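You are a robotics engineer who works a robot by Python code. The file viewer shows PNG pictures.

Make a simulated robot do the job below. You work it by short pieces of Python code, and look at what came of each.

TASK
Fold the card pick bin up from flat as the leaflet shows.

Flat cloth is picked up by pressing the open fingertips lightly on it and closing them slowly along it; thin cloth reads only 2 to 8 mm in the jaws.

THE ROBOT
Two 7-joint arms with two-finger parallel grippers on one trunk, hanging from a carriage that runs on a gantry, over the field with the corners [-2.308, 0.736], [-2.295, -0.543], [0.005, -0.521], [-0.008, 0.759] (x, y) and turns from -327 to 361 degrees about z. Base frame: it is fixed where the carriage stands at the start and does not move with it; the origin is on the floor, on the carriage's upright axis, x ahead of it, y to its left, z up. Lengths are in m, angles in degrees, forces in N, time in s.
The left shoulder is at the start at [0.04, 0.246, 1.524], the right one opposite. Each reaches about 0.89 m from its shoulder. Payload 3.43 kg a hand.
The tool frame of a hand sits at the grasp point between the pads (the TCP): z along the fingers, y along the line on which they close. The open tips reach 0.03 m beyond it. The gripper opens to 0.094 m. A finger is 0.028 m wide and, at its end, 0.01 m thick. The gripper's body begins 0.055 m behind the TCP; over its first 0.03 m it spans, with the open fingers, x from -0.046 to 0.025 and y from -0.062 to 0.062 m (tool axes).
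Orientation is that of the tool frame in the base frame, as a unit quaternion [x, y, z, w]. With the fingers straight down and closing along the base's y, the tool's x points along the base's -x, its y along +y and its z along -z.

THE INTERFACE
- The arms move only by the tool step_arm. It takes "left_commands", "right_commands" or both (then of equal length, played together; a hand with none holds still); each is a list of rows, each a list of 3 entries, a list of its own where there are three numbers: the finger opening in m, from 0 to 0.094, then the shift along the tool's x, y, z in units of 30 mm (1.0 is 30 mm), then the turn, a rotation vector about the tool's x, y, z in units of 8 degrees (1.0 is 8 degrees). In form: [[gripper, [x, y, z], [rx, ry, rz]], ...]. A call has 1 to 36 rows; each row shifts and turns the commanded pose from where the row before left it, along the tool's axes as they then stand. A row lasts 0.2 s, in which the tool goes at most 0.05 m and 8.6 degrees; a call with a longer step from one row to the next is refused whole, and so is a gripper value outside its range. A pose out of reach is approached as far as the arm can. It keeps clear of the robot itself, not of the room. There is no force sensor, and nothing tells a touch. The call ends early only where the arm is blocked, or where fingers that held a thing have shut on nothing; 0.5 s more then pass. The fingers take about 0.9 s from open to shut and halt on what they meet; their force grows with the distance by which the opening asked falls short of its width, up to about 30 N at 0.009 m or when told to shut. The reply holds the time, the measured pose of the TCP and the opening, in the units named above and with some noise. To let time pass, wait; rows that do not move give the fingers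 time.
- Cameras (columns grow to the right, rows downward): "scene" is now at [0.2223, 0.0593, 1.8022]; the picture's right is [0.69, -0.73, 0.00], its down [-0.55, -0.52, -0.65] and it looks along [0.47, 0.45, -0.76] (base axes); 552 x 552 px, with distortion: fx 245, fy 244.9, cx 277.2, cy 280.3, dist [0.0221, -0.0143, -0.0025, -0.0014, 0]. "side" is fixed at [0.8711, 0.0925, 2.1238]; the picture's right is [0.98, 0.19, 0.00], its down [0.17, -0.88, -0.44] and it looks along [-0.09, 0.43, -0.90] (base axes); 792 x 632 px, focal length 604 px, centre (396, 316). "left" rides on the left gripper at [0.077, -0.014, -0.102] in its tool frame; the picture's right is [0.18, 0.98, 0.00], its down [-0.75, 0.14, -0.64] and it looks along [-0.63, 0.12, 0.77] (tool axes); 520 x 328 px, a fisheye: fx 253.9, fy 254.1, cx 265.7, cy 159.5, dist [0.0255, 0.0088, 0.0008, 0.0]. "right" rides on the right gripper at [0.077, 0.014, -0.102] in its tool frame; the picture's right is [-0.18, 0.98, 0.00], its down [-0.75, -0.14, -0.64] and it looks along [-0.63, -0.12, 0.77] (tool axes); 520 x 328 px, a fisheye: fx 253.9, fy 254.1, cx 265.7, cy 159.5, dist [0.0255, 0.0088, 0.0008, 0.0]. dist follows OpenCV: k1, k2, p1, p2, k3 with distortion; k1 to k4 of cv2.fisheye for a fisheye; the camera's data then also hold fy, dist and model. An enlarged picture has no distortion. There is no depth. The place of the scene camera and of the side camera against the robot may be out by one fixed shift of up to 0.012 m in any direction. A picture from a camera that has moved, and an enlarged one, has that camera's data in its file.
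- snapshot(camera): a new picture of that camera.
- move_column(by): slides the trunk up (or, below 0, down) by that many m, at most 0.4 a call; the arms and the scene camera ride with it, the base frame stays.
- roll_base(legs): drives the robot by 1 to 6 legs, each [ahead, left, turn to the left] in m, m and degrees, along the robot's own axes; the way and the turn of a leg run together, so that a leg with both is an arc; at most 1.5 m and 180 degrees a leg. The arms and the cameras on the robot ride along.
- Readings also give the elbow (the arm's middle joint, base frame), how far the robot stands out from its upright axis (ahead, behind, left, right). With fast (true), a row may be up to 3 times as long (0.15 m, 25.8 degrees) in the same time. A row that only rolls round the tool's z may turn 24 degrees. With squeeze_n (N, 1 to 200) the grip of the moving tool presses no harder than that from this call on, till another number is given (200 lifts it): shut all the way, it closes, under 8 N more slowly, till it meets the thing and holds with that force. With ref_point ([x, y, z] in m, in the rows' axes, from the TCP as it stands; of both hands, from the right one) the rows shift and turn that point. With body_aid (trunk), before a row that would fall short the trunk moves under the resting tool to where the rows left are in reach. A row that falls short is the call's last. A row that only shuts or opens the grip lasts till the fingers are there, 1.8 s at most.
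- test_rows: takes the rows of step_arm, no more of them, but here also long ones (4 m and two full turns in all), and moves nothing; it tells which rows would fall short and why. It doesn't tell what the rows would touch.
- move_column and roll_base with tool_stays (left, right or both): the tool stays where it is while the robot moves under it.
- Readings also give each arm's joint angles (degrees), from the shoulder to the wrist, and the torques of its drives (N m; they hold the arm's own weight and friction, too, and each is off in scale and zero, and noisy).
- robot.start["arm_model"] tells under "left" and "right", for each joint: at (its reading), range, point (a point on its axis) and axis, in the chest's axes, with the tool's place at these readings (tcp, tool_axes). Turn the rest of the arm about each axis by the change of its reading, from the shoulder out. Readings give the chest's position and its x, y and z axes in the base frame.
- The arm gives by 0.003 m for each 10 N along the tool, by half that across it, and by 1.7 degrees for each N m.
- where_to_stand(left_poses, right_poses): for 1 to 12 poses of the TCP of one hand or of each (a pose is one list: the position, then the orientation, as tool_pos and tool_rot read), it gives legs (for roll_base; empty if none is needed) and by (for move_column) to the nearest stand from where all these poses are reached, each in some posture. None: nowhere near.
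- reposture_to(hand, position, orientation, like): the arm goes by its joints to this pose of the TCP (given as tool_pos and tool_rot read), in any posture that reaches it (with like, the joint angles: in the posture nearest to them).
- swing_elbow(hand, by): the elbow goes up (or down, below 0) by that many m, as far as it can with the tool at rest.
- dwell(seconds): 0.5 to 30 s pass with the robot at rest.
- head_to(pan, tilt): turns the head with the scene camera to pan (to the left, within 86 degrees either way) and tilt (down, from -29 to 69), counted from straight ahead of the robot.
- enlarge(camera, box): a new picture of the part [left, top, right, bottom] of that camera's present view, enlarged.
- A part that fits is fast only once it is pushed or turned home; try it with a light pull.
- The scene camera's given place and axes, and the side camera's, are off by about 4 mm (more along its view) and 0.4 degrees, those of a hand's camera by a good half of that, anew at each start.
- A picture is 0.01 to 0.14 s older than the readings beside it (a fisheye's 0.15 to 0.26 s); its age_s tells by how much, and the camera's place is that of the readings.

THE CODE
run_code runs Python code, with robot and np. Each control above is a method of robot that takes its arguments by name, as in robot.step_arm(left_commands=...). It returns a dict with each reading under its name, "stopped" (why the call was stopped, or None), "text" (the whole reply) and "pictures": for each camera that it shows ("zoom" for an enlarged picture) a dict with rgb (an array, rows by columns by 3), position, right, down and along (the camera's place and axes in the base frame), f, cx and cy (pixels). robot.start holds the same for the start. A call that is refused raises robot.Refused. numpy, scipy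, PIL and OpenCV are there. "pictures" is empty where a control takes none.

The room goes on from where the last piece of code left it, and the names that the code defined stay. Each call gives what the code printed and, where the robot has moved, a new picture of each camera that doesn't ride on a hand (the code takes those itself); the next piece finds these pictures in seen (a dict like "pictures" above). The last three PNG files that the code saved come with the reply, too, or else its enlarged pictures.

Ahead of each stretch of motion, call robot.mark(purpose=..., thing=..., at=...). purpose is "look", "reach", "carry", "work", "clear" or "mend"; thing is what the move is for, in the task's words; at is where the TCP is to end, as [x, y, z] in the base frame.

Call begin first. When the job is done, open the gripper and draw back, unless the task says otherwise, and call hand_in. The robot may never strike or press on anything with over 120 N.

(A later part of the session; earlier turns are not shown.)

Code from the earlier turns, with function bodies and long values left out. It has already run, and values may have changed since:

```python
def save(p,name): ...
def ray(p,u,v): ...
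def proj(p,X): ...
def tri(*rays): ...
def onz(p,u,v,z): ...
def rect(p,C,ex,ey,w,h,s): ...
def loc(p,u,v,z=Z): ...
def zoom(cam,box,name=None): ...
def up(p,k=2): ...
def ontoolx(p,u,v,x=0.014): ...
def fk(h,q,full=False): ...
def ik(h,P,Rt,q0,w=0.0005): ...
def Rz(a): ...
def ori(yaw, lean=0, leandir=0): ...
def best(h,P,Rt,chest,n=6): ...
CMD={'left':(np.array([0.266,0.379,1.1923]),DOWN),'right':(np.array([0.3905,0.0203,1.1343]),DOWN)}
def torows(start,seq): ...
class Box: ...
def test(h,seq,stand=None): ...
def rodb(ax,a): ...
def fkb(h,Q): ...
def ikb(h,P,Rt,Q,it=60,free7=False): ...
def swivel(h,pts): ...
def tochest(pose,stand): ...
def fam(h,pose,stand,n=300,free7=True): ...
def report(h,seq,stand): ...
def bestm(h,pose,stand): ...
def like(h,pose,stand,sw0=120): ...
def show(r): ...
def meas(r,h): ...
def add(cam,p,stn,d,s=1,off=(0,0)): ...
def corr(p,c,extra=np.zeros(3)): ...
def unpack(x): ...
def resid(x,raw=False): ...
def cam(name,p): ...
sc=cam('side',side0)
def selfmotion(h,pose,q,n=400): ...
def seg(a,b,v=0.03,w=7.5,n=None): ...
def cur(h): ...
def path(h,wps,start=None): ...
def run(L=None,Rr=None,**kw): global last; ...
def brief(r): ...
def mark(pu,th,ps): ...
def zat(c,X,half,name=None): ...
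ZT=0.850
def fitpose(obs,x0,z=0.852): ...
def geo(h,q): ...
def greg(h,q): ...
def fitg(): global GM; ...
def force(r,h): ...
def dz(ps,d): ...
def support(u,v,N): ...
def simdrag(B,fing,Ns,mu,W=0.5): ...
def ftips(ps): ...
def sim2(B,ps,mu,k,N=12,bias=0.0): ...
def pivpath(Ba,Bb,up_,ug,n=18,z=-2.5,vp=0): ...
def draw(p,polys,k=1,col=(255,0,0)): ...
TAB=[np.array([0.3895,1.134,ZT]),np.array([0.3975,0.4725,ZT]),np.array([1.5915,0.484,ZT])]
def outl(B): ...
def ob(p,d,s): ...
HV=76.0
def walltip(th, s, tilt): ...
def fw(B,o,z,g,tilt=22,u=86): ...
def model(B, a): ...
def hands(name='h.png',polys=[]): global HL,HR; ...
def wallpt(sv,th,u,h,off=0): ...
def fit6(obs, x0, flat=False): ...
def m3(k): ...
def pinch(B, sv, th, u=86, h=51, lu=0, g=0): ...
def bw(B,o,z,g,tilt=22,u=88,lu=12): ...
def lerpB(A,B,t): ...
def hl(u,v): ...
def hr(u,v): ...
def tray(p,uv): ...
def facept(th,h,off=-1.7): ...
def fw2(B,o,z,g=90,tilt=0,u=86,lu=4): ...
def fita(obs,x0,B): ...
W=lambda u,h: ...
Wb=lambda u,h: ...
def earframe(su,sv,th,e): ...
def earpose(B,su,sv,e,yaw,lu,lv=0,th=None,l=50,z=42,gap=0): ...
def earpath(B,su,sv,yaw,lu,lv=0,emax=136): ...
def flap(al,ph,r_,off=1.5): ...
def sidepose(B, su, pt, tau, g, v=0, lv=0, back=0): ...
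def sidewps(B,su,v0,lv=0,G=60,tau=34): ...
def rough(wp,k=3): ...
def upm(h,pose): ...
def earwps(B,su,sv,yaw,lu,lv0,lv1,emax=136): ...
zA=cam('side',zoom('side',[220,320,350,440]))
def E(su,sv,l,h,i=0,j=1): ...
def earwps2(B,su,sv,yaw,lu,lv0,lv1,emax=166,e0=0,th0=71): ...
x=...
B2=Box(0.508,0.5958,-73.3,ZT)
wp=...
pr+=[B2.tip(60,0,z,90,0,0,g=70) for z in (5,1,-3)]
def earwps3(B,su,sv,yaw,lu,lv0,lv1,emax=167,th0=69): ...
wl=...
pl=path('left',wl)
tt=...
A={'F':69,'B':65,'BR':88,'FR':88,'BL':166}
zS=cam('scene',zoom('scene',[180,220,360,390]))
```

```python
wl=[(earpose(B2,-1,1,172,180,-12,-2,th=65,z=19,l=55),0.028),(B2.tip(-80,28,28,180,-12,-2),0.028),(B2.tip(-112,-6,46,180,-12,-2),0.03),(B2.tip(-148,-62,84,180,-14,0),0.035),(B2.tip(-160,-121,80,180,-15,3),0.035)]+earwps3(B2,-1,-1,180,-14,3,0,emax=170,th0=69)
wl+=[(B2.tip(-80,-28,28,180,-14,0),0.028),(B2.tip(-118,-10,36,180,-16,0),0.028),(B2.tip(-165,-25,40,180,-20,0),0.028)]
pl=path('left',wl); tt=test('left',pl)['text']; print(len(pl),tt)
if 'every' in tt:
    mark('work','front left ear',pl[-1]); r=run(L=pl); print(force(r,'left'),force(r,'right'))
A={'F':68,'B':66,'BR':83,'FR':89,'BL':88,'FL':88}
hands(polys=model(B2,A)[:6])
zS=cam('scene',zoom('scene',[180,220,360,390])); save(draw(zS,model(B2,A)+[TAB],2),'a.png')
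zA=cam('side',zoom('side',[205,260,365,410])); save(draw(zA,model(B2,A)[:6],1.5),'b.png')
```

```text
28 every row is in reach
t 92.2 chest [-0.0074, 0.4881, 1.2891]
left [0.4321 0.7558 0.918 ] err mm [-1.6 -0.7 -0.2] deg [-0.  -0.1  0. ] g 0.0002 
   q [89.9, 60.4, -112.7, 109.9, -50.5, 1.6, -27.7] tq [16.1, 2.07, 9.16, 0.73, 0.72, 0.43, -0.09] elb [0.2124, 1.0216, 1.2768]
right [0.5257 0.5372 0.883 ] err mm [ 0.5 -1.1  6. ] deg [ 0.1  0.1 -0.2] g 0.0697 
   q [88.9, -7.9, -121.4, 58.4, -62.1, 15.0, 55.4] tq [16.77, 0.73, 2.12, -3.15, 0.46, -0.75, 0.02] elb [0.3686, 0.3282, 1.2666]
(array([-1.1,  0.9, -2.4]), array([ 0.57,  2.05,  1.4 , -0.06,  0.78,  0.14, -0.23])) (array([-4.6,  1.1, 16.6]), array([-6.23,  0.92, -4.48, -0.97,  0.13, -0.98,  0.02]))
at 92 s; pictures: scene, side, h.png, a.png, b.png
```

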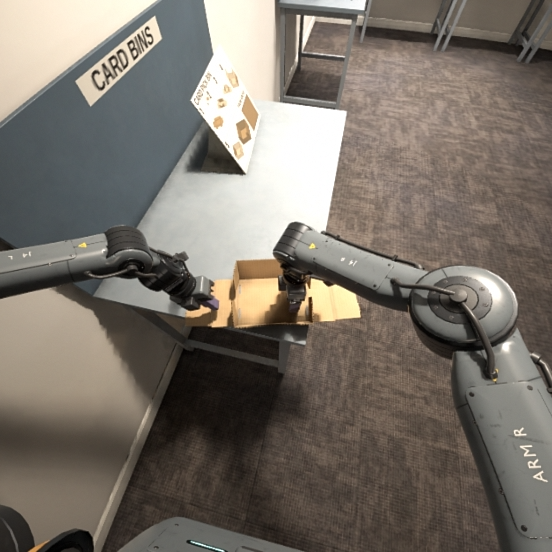

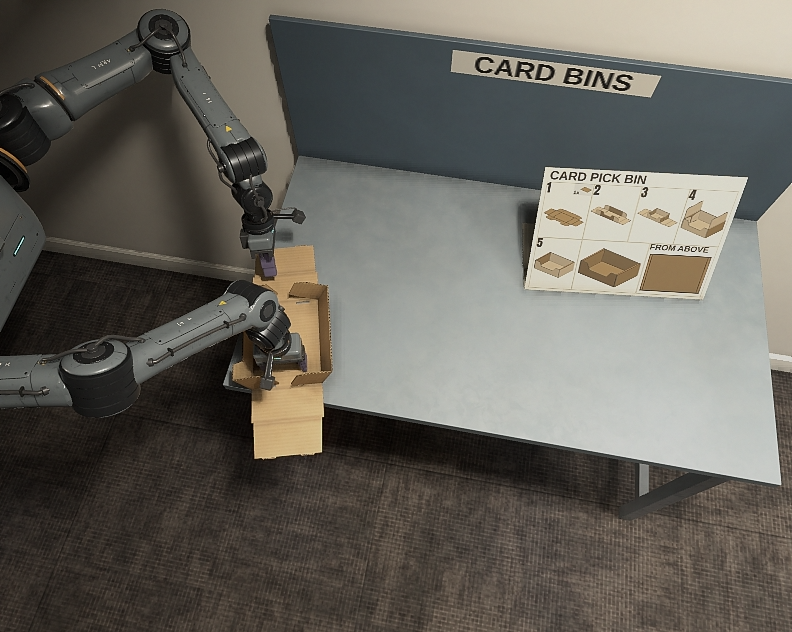

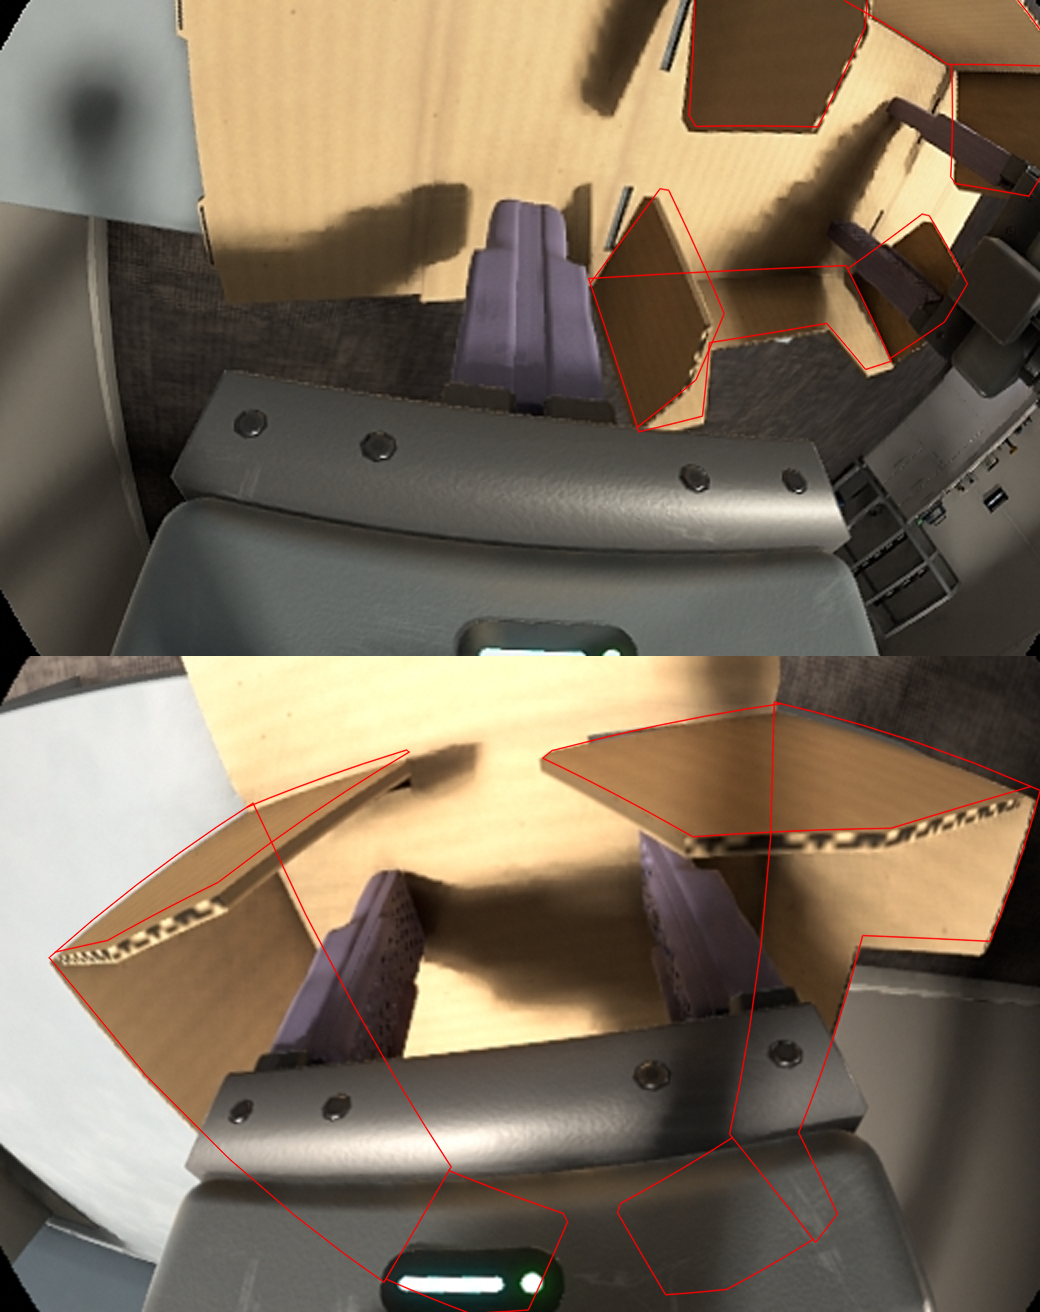

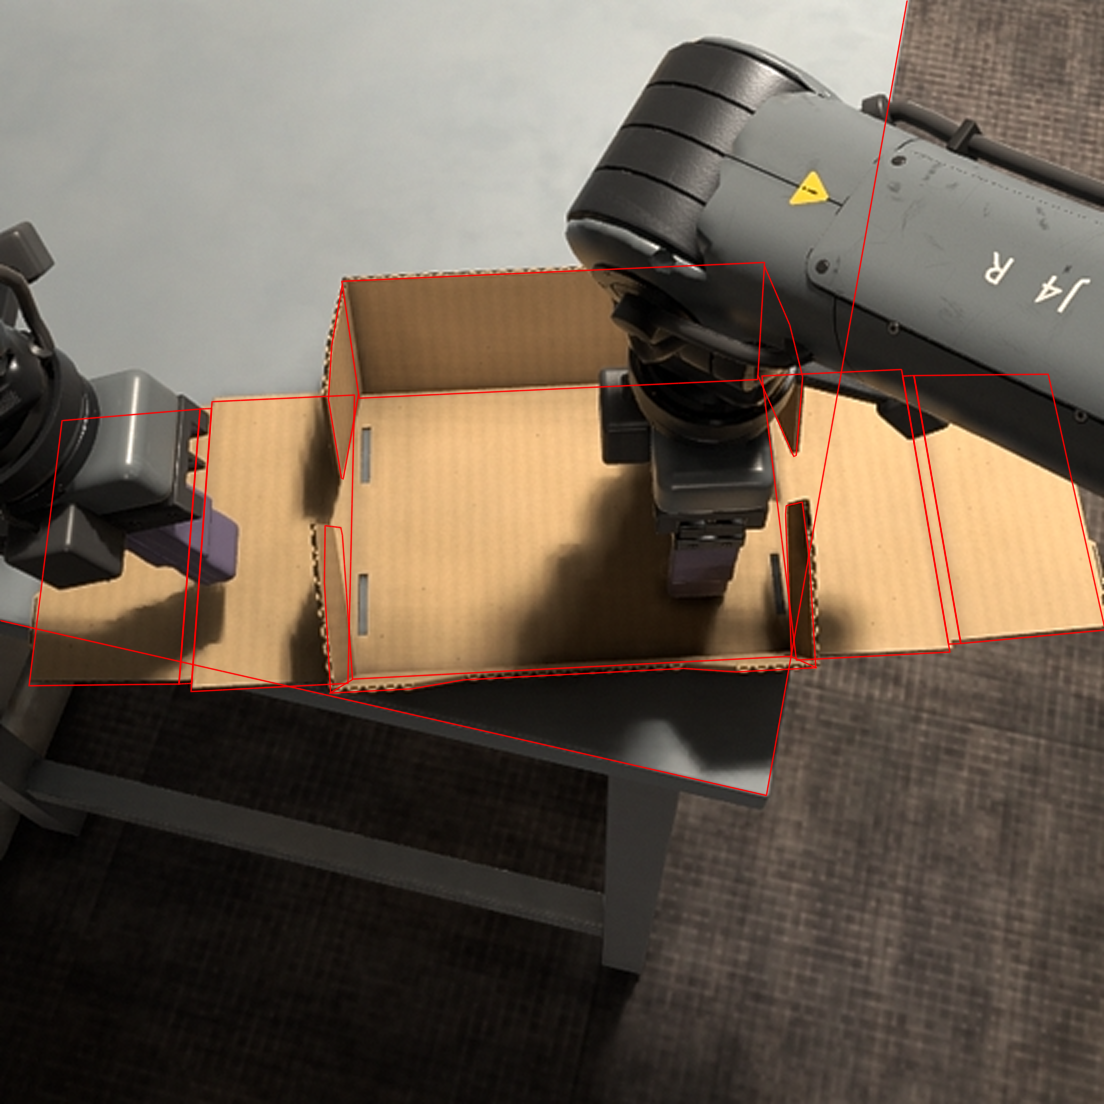

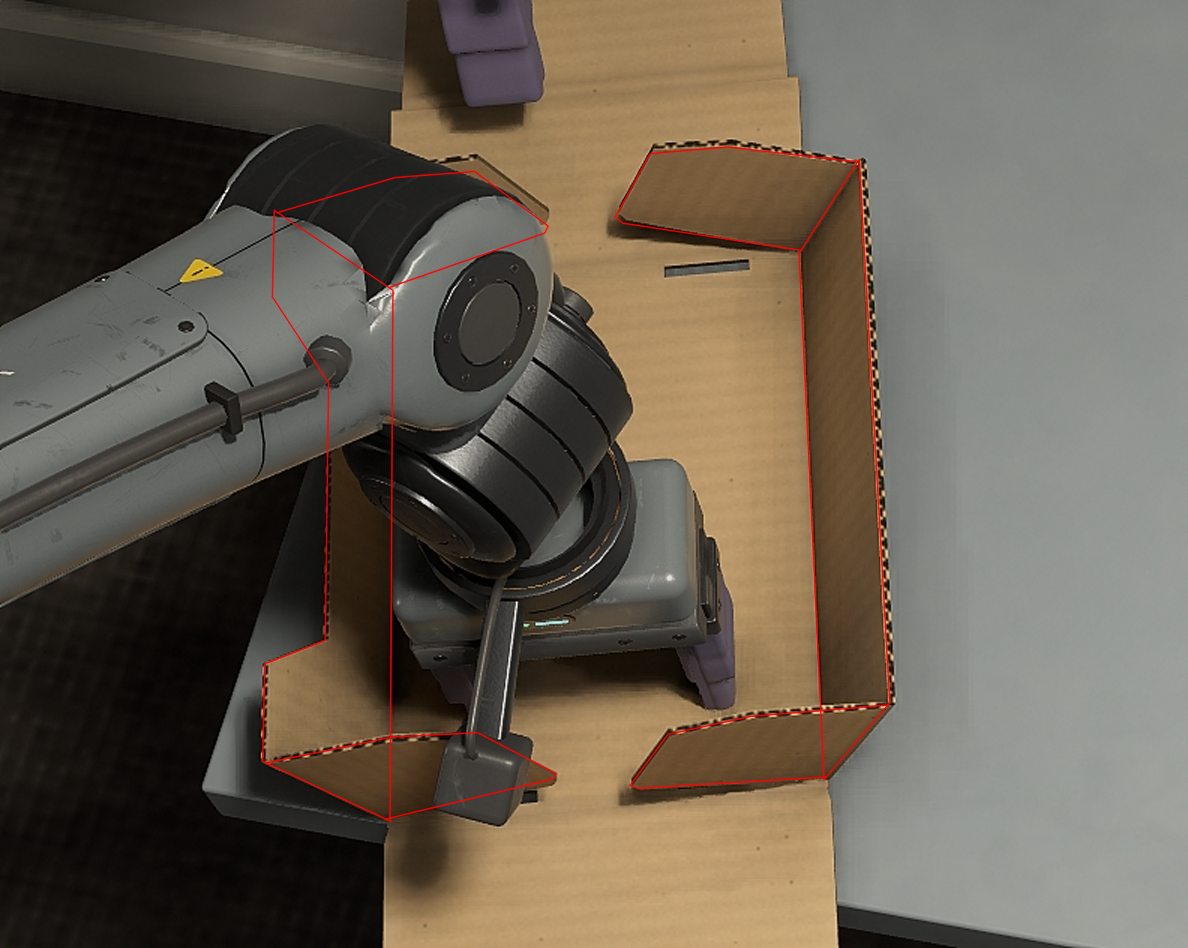

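```python
def eartop(th,l=53,h=65.3):
    t=np.radians(th); return HV+h*np.cos(t)-l*np.sin(t),1.5+h*np.sin(t)+l*np.cos(t)
pr=path('right',[(B2.tip(72,0,62,90,2,0,g=80),0.03),(B2.tip(84,1,92,90,2,0,g=90),0.03),(B2.tip(109,1.5,92,90,1,0,g=90),0.025),(B2.tip(109,1.5,84,90,1,0,g=90),0.01)])
ths=[67,70.5,74,77.5,81,84.5,88,91,92,92]
for i,th in enumerate(ths[:-1]):
    g=2*(eartop(ths[min(i+1,len(ths)-1)])[0]-7); pr.append(B2.tip(109,1.5*(92-th)/25,eartop(th)[1]-0.5,90,1,0,g=min(g,90)))
pr.append(dz(pr[-1],-3)); print([round(p_[2]*1000) for p_ in pr])
SW=sidewps(B2,-1,-68)
pl=path('left',[(sidepose(B2,-1,(240,52),30,60,-68,0,9),0.02),(SW[0][0],0.015)])
pl+=[pl[-1]]*(len(pr)-len(pl))
tt=robot.test_rows(left_commands=torows(CMD['left'],pl),right_commands=torows(CMD['right'],pr))['text']; print(len(pr),tt)
if 'every' in tt:
    mark('work','right ears',pr[-1]); r=run(L=pl,Rr=pr); print(force(r,'left'),force(r,'right'),r['stands out'])
A={'F':91,'B':91,'BR':83,'FR':89,'BL':88,'FL':84}
def looks(A,B=None,idx=slice(0,12)):
    global zS,zA
    B=B or B2; m=model(B,A)[idx] if A else []
    hands(polys=m)
    zS=cam('scene',zoom('scene',[180,220,360,390])); save(draw(zS,m,2),'a.png')
    zA=cam('side',zoom('side',[205,260,365,410])); save(draw(zA,m,1.5),'b.png')
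looks(A)
```

```text
[73, 77, 80, 85, 90, 90, 90, 82, 72, 63, 54, 45, 37, 30, 28, 28, 28]
17 every row is in reach
t 96.3 chest [-0.0061, 0.4882, 1.2895]
left [0.3511 0.8845 0.8577] err mm [ 1.1 -1.2 -1.4] deg [ 0.1  0.2 -0.2] g 0.0604 
   q [79.1, 82.7, -117.4, 104.2, -34.2, 18.2, -55.0] tq [10.58, 5.17, 7.95, 0.84, 0.65, 0.81, -0.11] elb [0.0819, 1.0715, 1.2605]
right [0.5412 0.489  0.9502] err mm [ 1.7 -1.9  8.8] deg [ 0.2 -0.3 -0.4] g 0.0266 
   q [97.0, 2.3, -117.7, 69.8, -65.3, 16.2, 54.7] tq [14.01, 0.29, 1.8, -2.1, 0.91, -0.48, -0.03] elb [0.3777, 0.267, 1.3129]
(array([-0.1, -0.7, -6.9]), array([ 1.69,  1.85,  1.32, -0.01,  0.86,  0.76, -0.34])) (array([-4.2, -0.9, 22.3]), array([-9.55, -0.51, -5.65,  0.16,  0.58, -0.72, -0.03])) [0.602, 0.094, 0.645, 0.317]
at 96 s; pictures: scene, side, h.png, a.png, b.png
```

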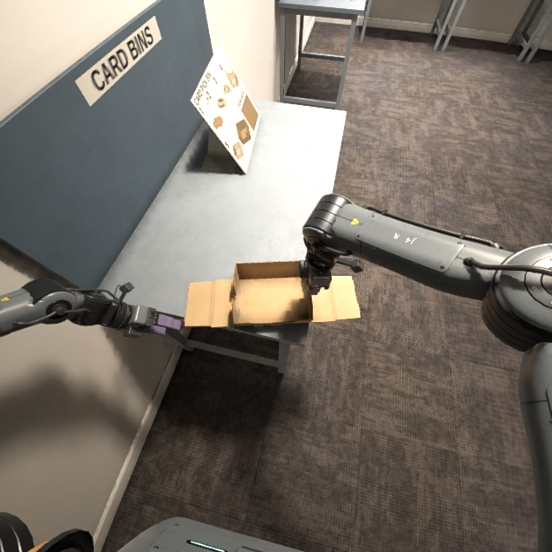

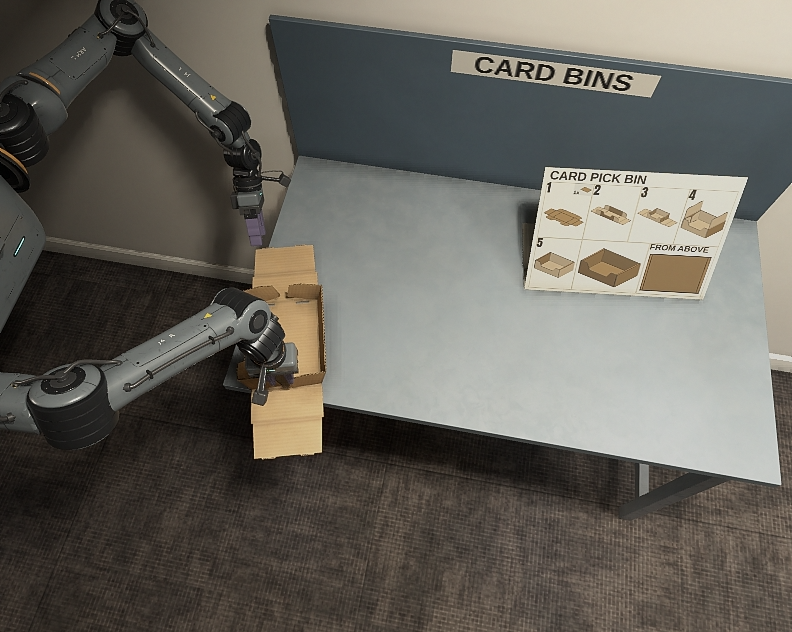

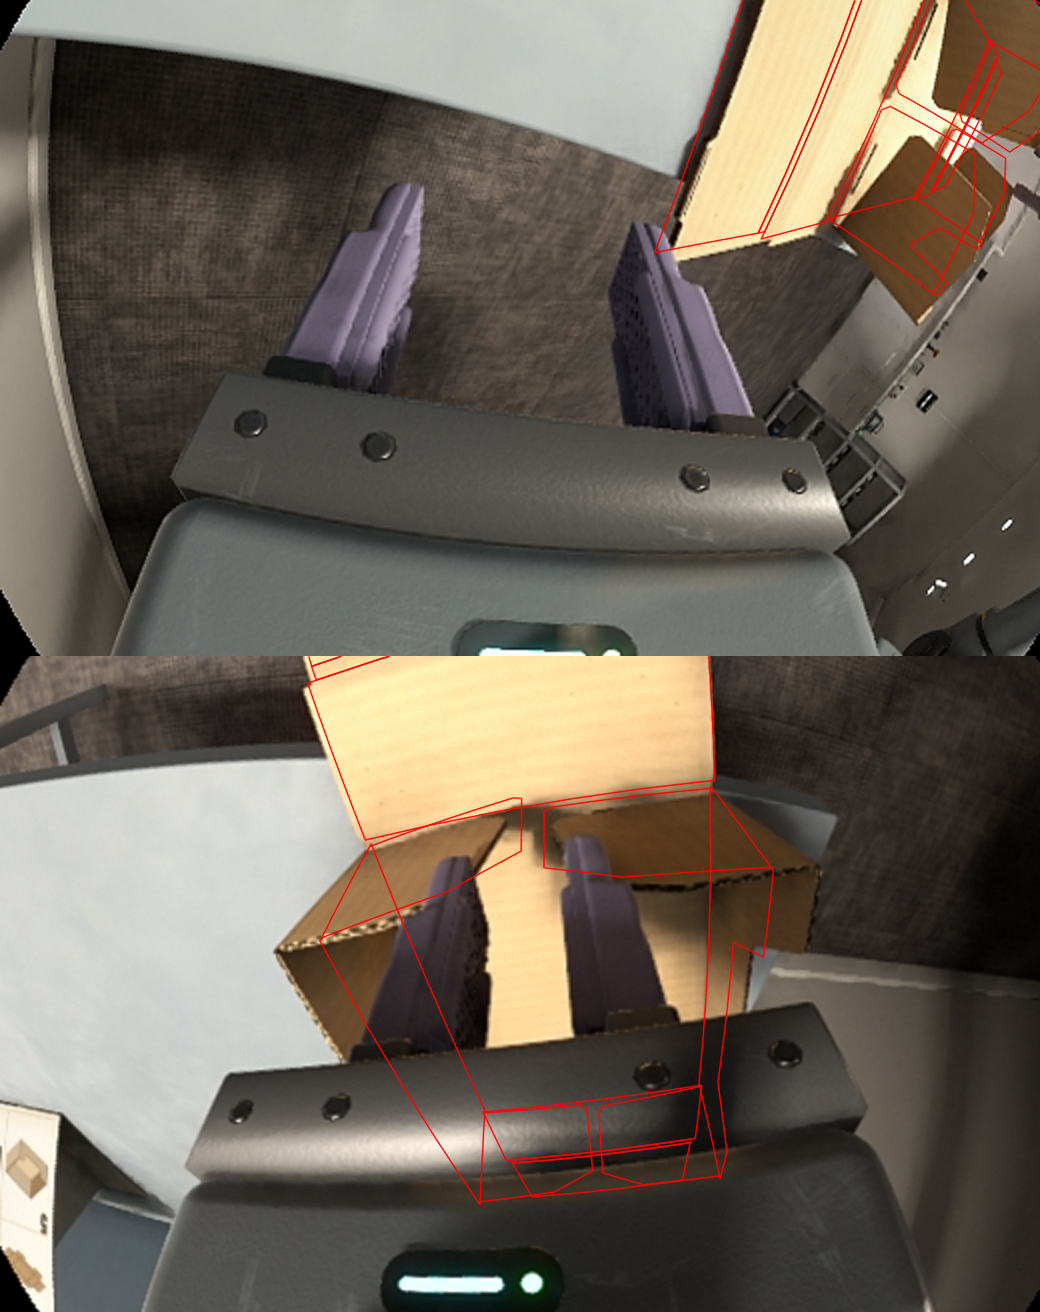

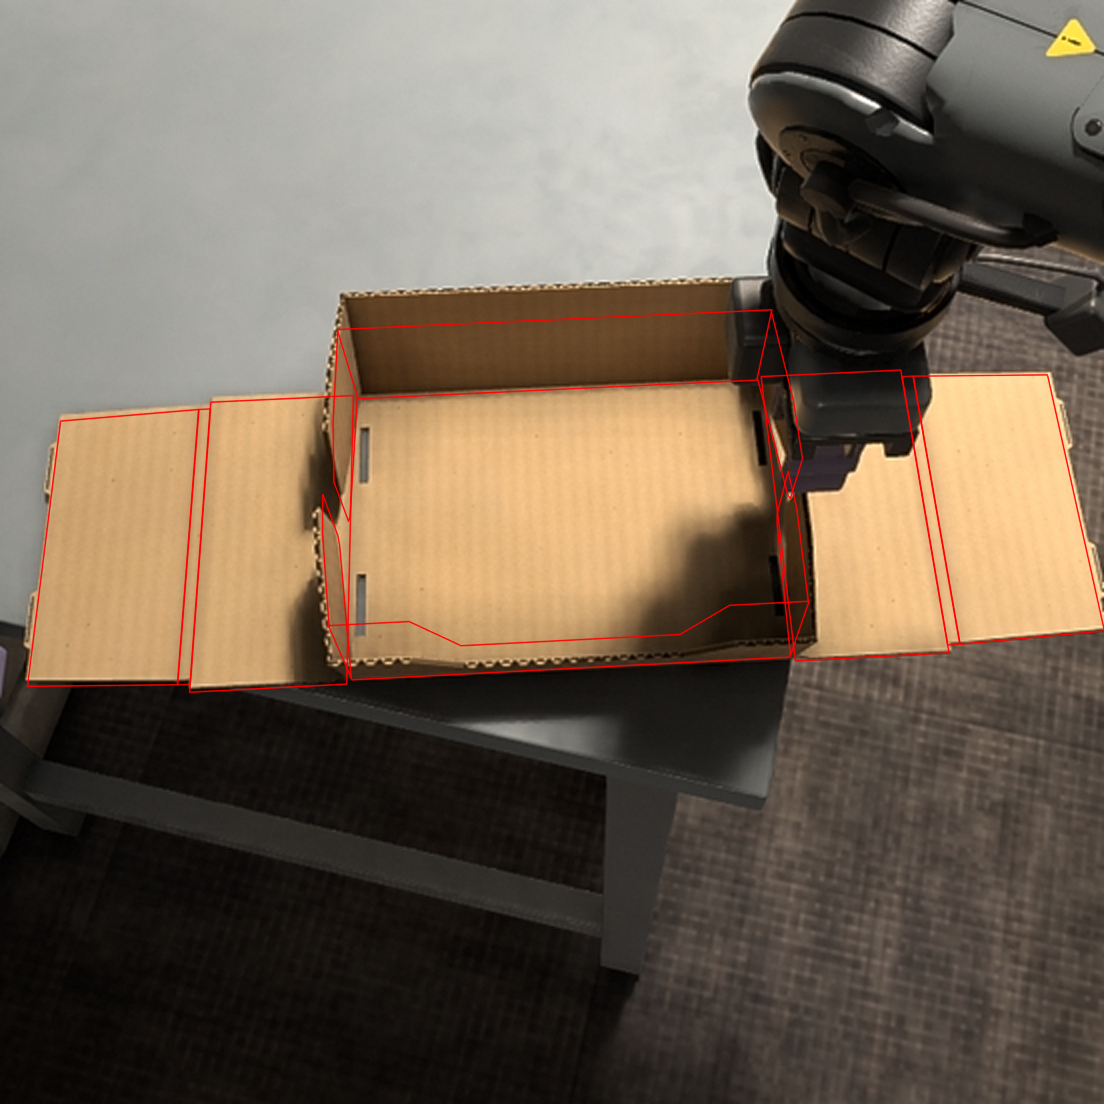

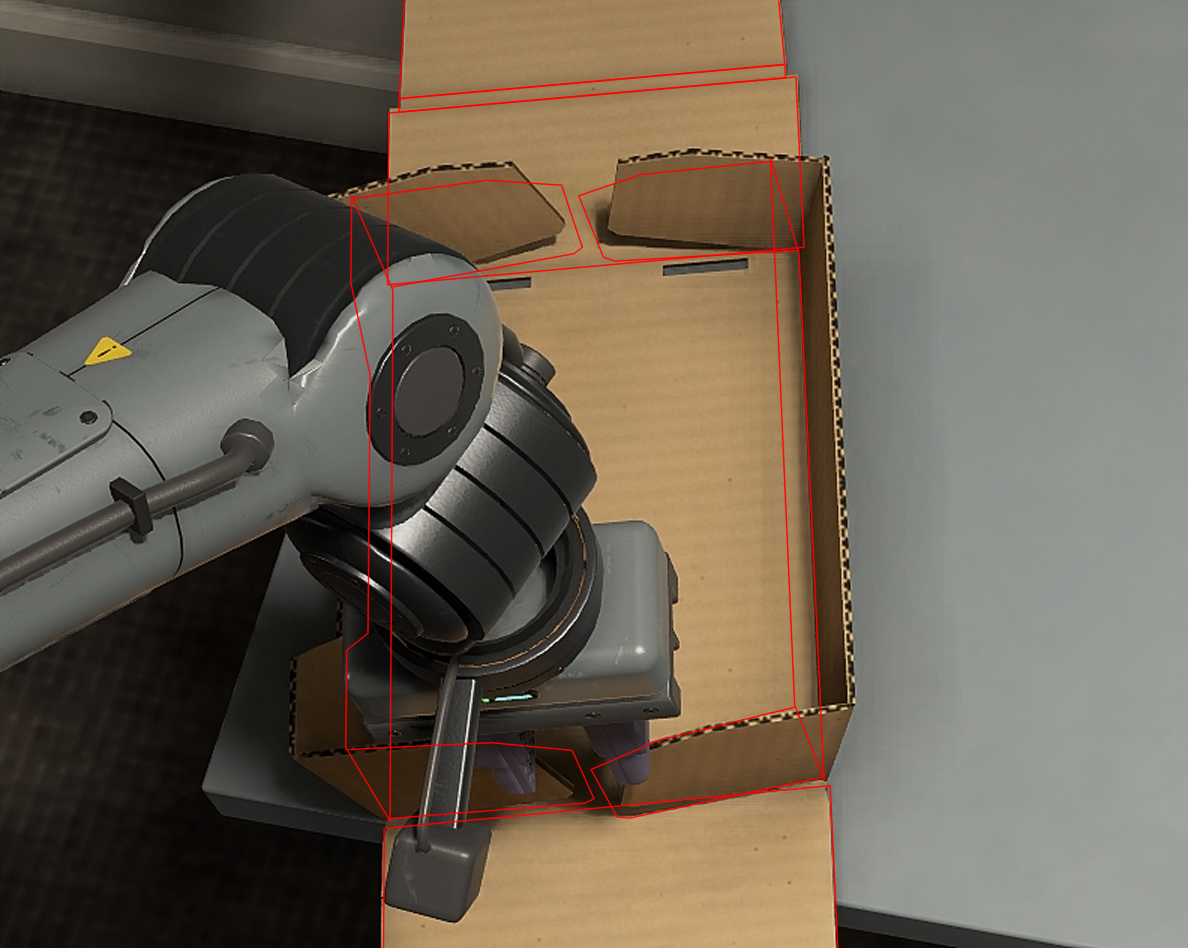

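```python
z1=cam('side',zat('side',B2.p(109,0,60),40)); save(up(z1,1.5),'a.png')
z2_=cam('right',zoom('right',[170,50,360,190])); save(up(z2_,2),'b.png')
fita([(zS,(341/2,294/2),Wb(-105,73.5)),(zA,(828/1.5,157/1.5),Wb(-105,73.5)),(zA,(852/1.5,705/1.5),Wb(105,73.5))],[77],B2)
fita([(zS,(328/2,663/2),W(-105,73.5)),(zA,(292/1.5,753/1.5),W(105,73.5))],[77],B2)
P,Q=meas(r,'right'); print(B2.inv(P+Q.apply([0,0,.03])))
```

```text
angles [75.1456] res [1.7 0.2 1.6]
angles [77.5307] res [0.9 1.1]
[111.2612   1.282   70.206 ]
at 96 s; pictures: a.png, b.png
```

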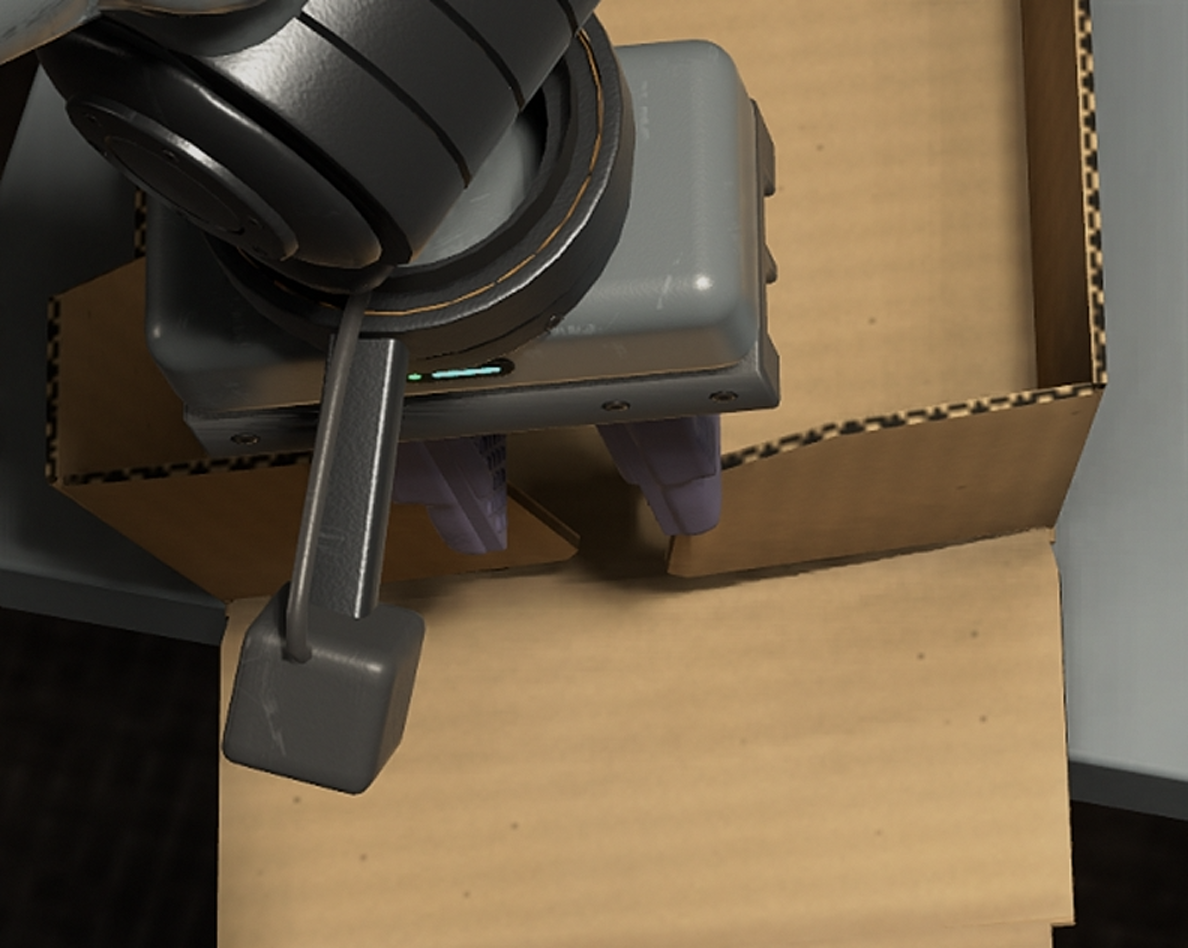

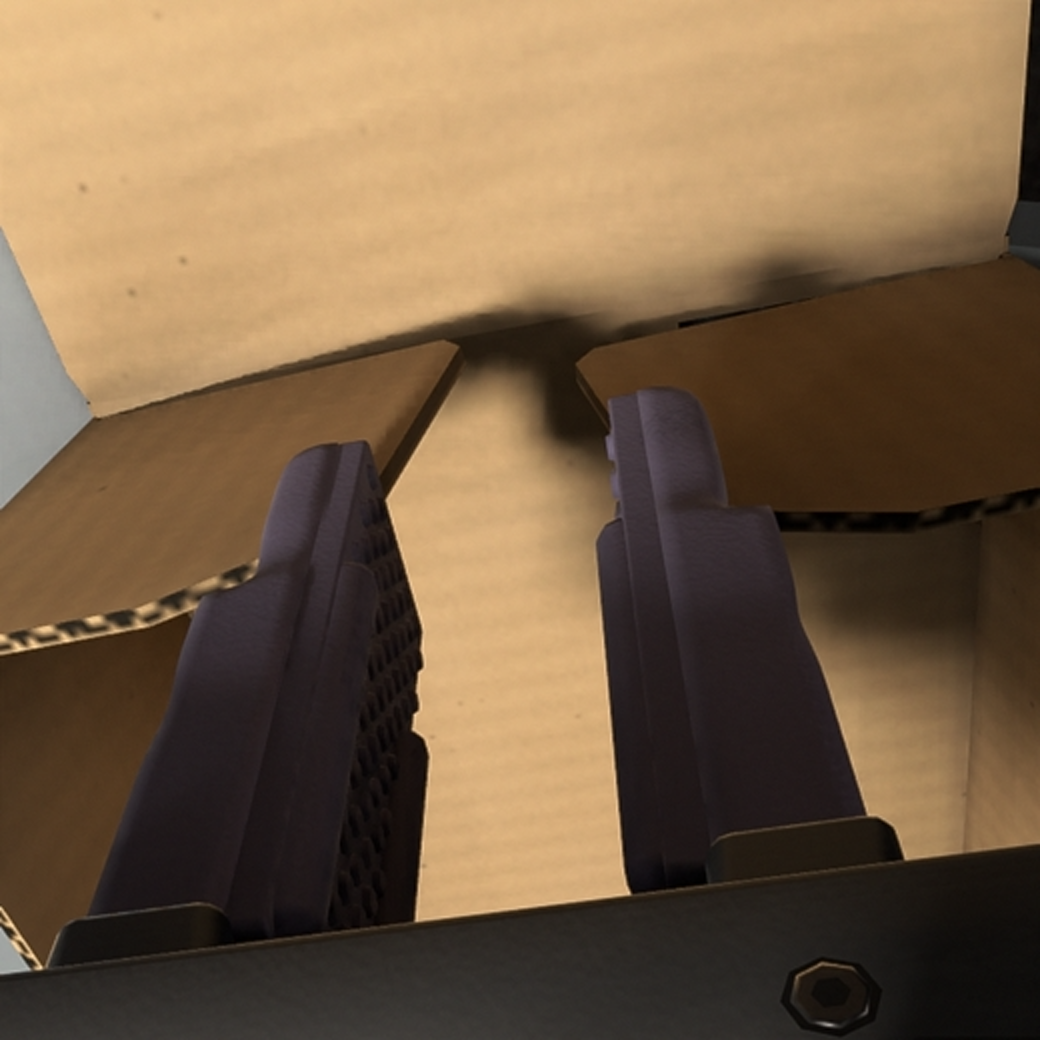

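```python
def earhold(th):
    v_,z_=eartop(th); s_=np.radians(th-63.3); return 2*(v_-4.5-5*np.sin(s_)),z_-5*(1-np.cos(s_))
pr=[B2.tip(108,0.5,75,90,1,0,g=30),B2.tip(108,1,86,90,1,0,g=42),B2.tip(108,1,86,90,1,0,g=94),B2.tip(108,1,82,90,1,0,g=94),B2.tip(108,1,79,90,1,0,g=94)]
mark('mend','right ears',B2.tip(108,0,60,90,1,0)); r=run(Rr=pr); print(force(r,'right'))
zA=cam('side',zoom('side',[205,260,365,410])); save(draw(zA,model(B2,{'F':68,'B':67,'BR':83,'FR':89,'BL':88,'FL':84})[:6],1.5),'b0.png')
print([np.round(earhold(t),1) for t in (67,70,75,80,85,90,92)])
```

```text
t 98.0 chest [-0.0075, 0.4894, 1.2907]
left [0.35   0.8844 0.8582] err mm [-0.  -1.3 -0.9] deg [ 0.1  0.2 -0. ] g 0.0604 
   q [79.2, 82.7, -117.4, 104.2, -34.3, 18.2, -55.0] tq [9.76, 4.33, 8.01, 0.47, 0.74, 0.78, -0.12] elb [0.0799, 1.0716, 1.2618]
right [0.5395 0.491  0.9618] err mm [-0.6 -1.1  2.8] deg [-0.1  0.1 -0.3] g 0.0937 
   q [97.8, 2.1, -117.0, 69.9, -66.6, 16.9, 54.5] tq [22.81, 1.6, 6.35, -2.72, 0.31, 0.01, 0.04] elb [0.3798, 0.2667, 1.3206]
(array([-1.2,  0.6,  2.6]), array([-0.73,  0.69, -1.14, -0.41, -0.02, -0.23,  0.04]))
[array([95.8, 82.3]), array([86.9, 81. ]), array([72.4, 78.2]), array([58.4, 74.8]), array([45.1, 70.8]), array([32.5, 66.3]), array([27.7, 64.3])]
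at 98 s; pictures: scene, side, b0.png
```

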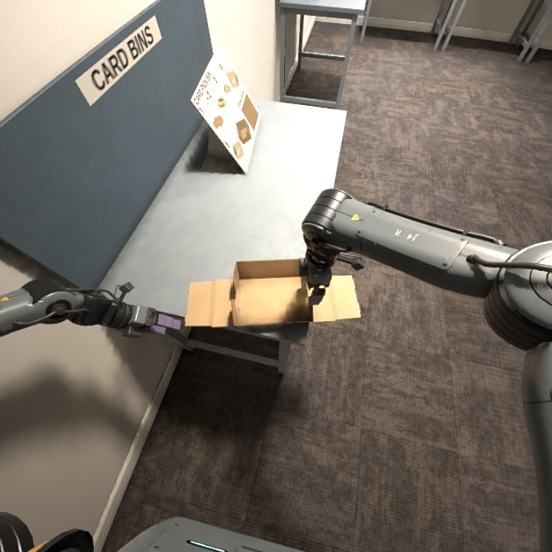

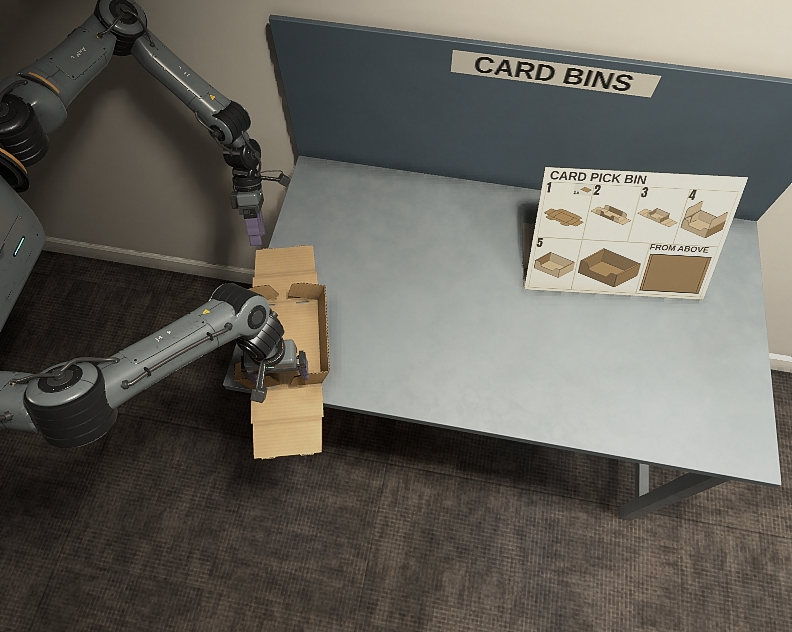

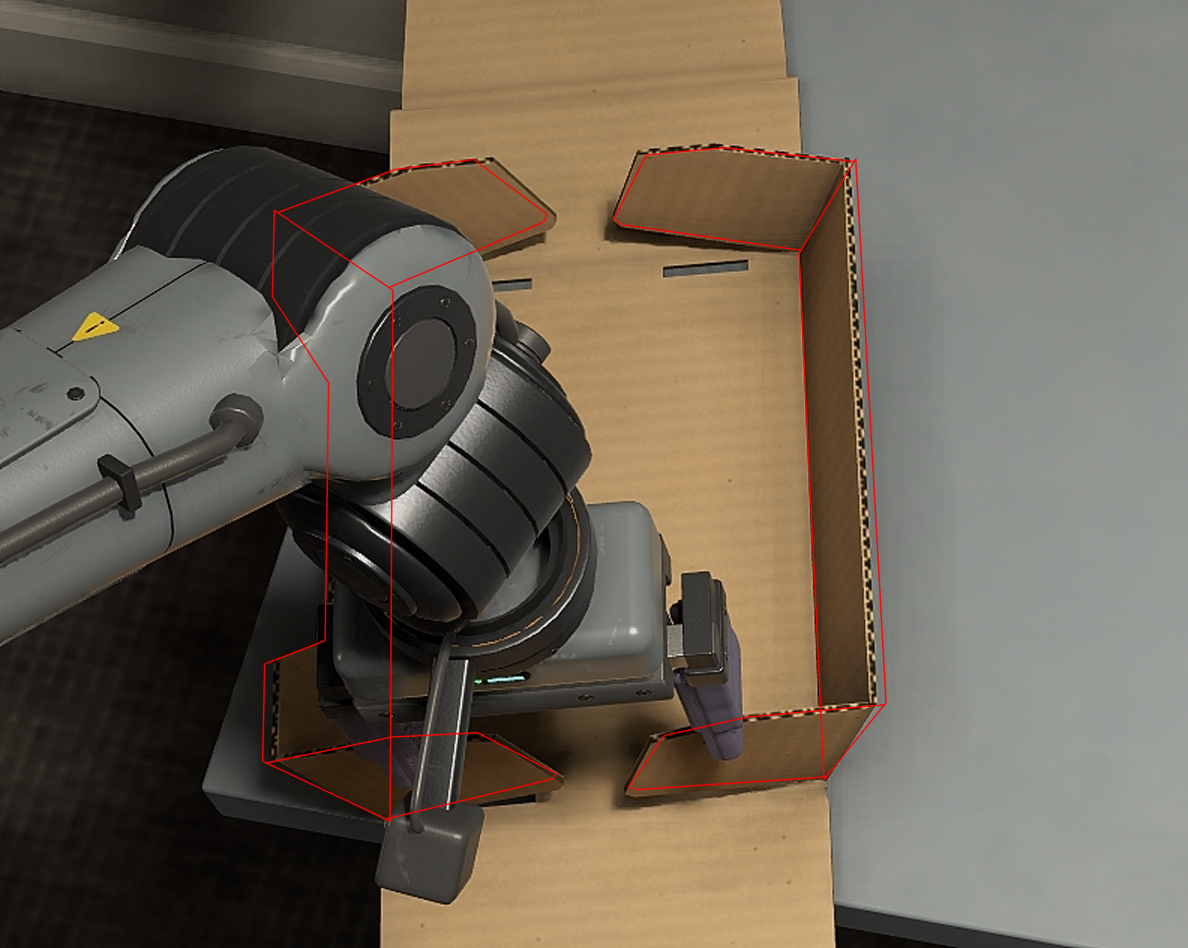

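```python
def earhold(th):
    v_,z_=eartop(th,49,67.3); s_=np.radians(th-63.3); return 2*(v_-4.5-5*np.sin(s_)),z_-5*(1-np.cos(s_))
ths=np.linspace(70,92,12); pr=[]
for i,th in enumerate(list(ths)+[92]):
    g=min(94,earhold(ths[max(0,i-1)])[0]); pr.append(B2.tip(108,1*(92-th)/22,earhold(th)[1]-3.5,90,1,0,g=g))
pr=pr[1:]; print([round(p_[2]*1000) for p_ in pr])
mark('work','right ears',pr[-1]); r=run(Rr=pr); print(force(r,'right'))
looks(A)
```

```text
[94, 90, 84, 78, 73, 67, 61, 56, 51, 46, 41, 36]
t 100.5 chest [-0.0073, 0.4892, 1.2906]
left [0.3502 0.8842 0.8579] err mm [ 0.2 -1.5 -1.2] deg [ 0.1  0.2 -0.2] g 0.0604 
   q [79.1, 82.7, -117.4, 104.2, -34.2, 18.2, -55.0] tq [10.19, 4.8, 7.93, 1.06, 0.68, 0.79, -0.09] elb [0.0832, 1.0709, 1.2587]
right [0.5394 0.4914 0.9468] err mm [ 0.2 -0.5  3.9] deg [ 0.1 -0.2 -0.3] g 0.0348 
   q [96.3, 2.1, -117.2, 69.4, -65.6, 15.6, 54.4] tq [19.35, 0.41, 4.71, -2.97, 0.41, -0.14, 0.01] elb [0.3731, 0.2658, 1.3135]
(array([-2.2,  0.3,  9.6]), array([-4.21, -0.32, -2.77, -0.8 ,  0.08, -0.38,  0.01]))
at 101 s; pictures: scene, side, h.png, a.png, b.png
```

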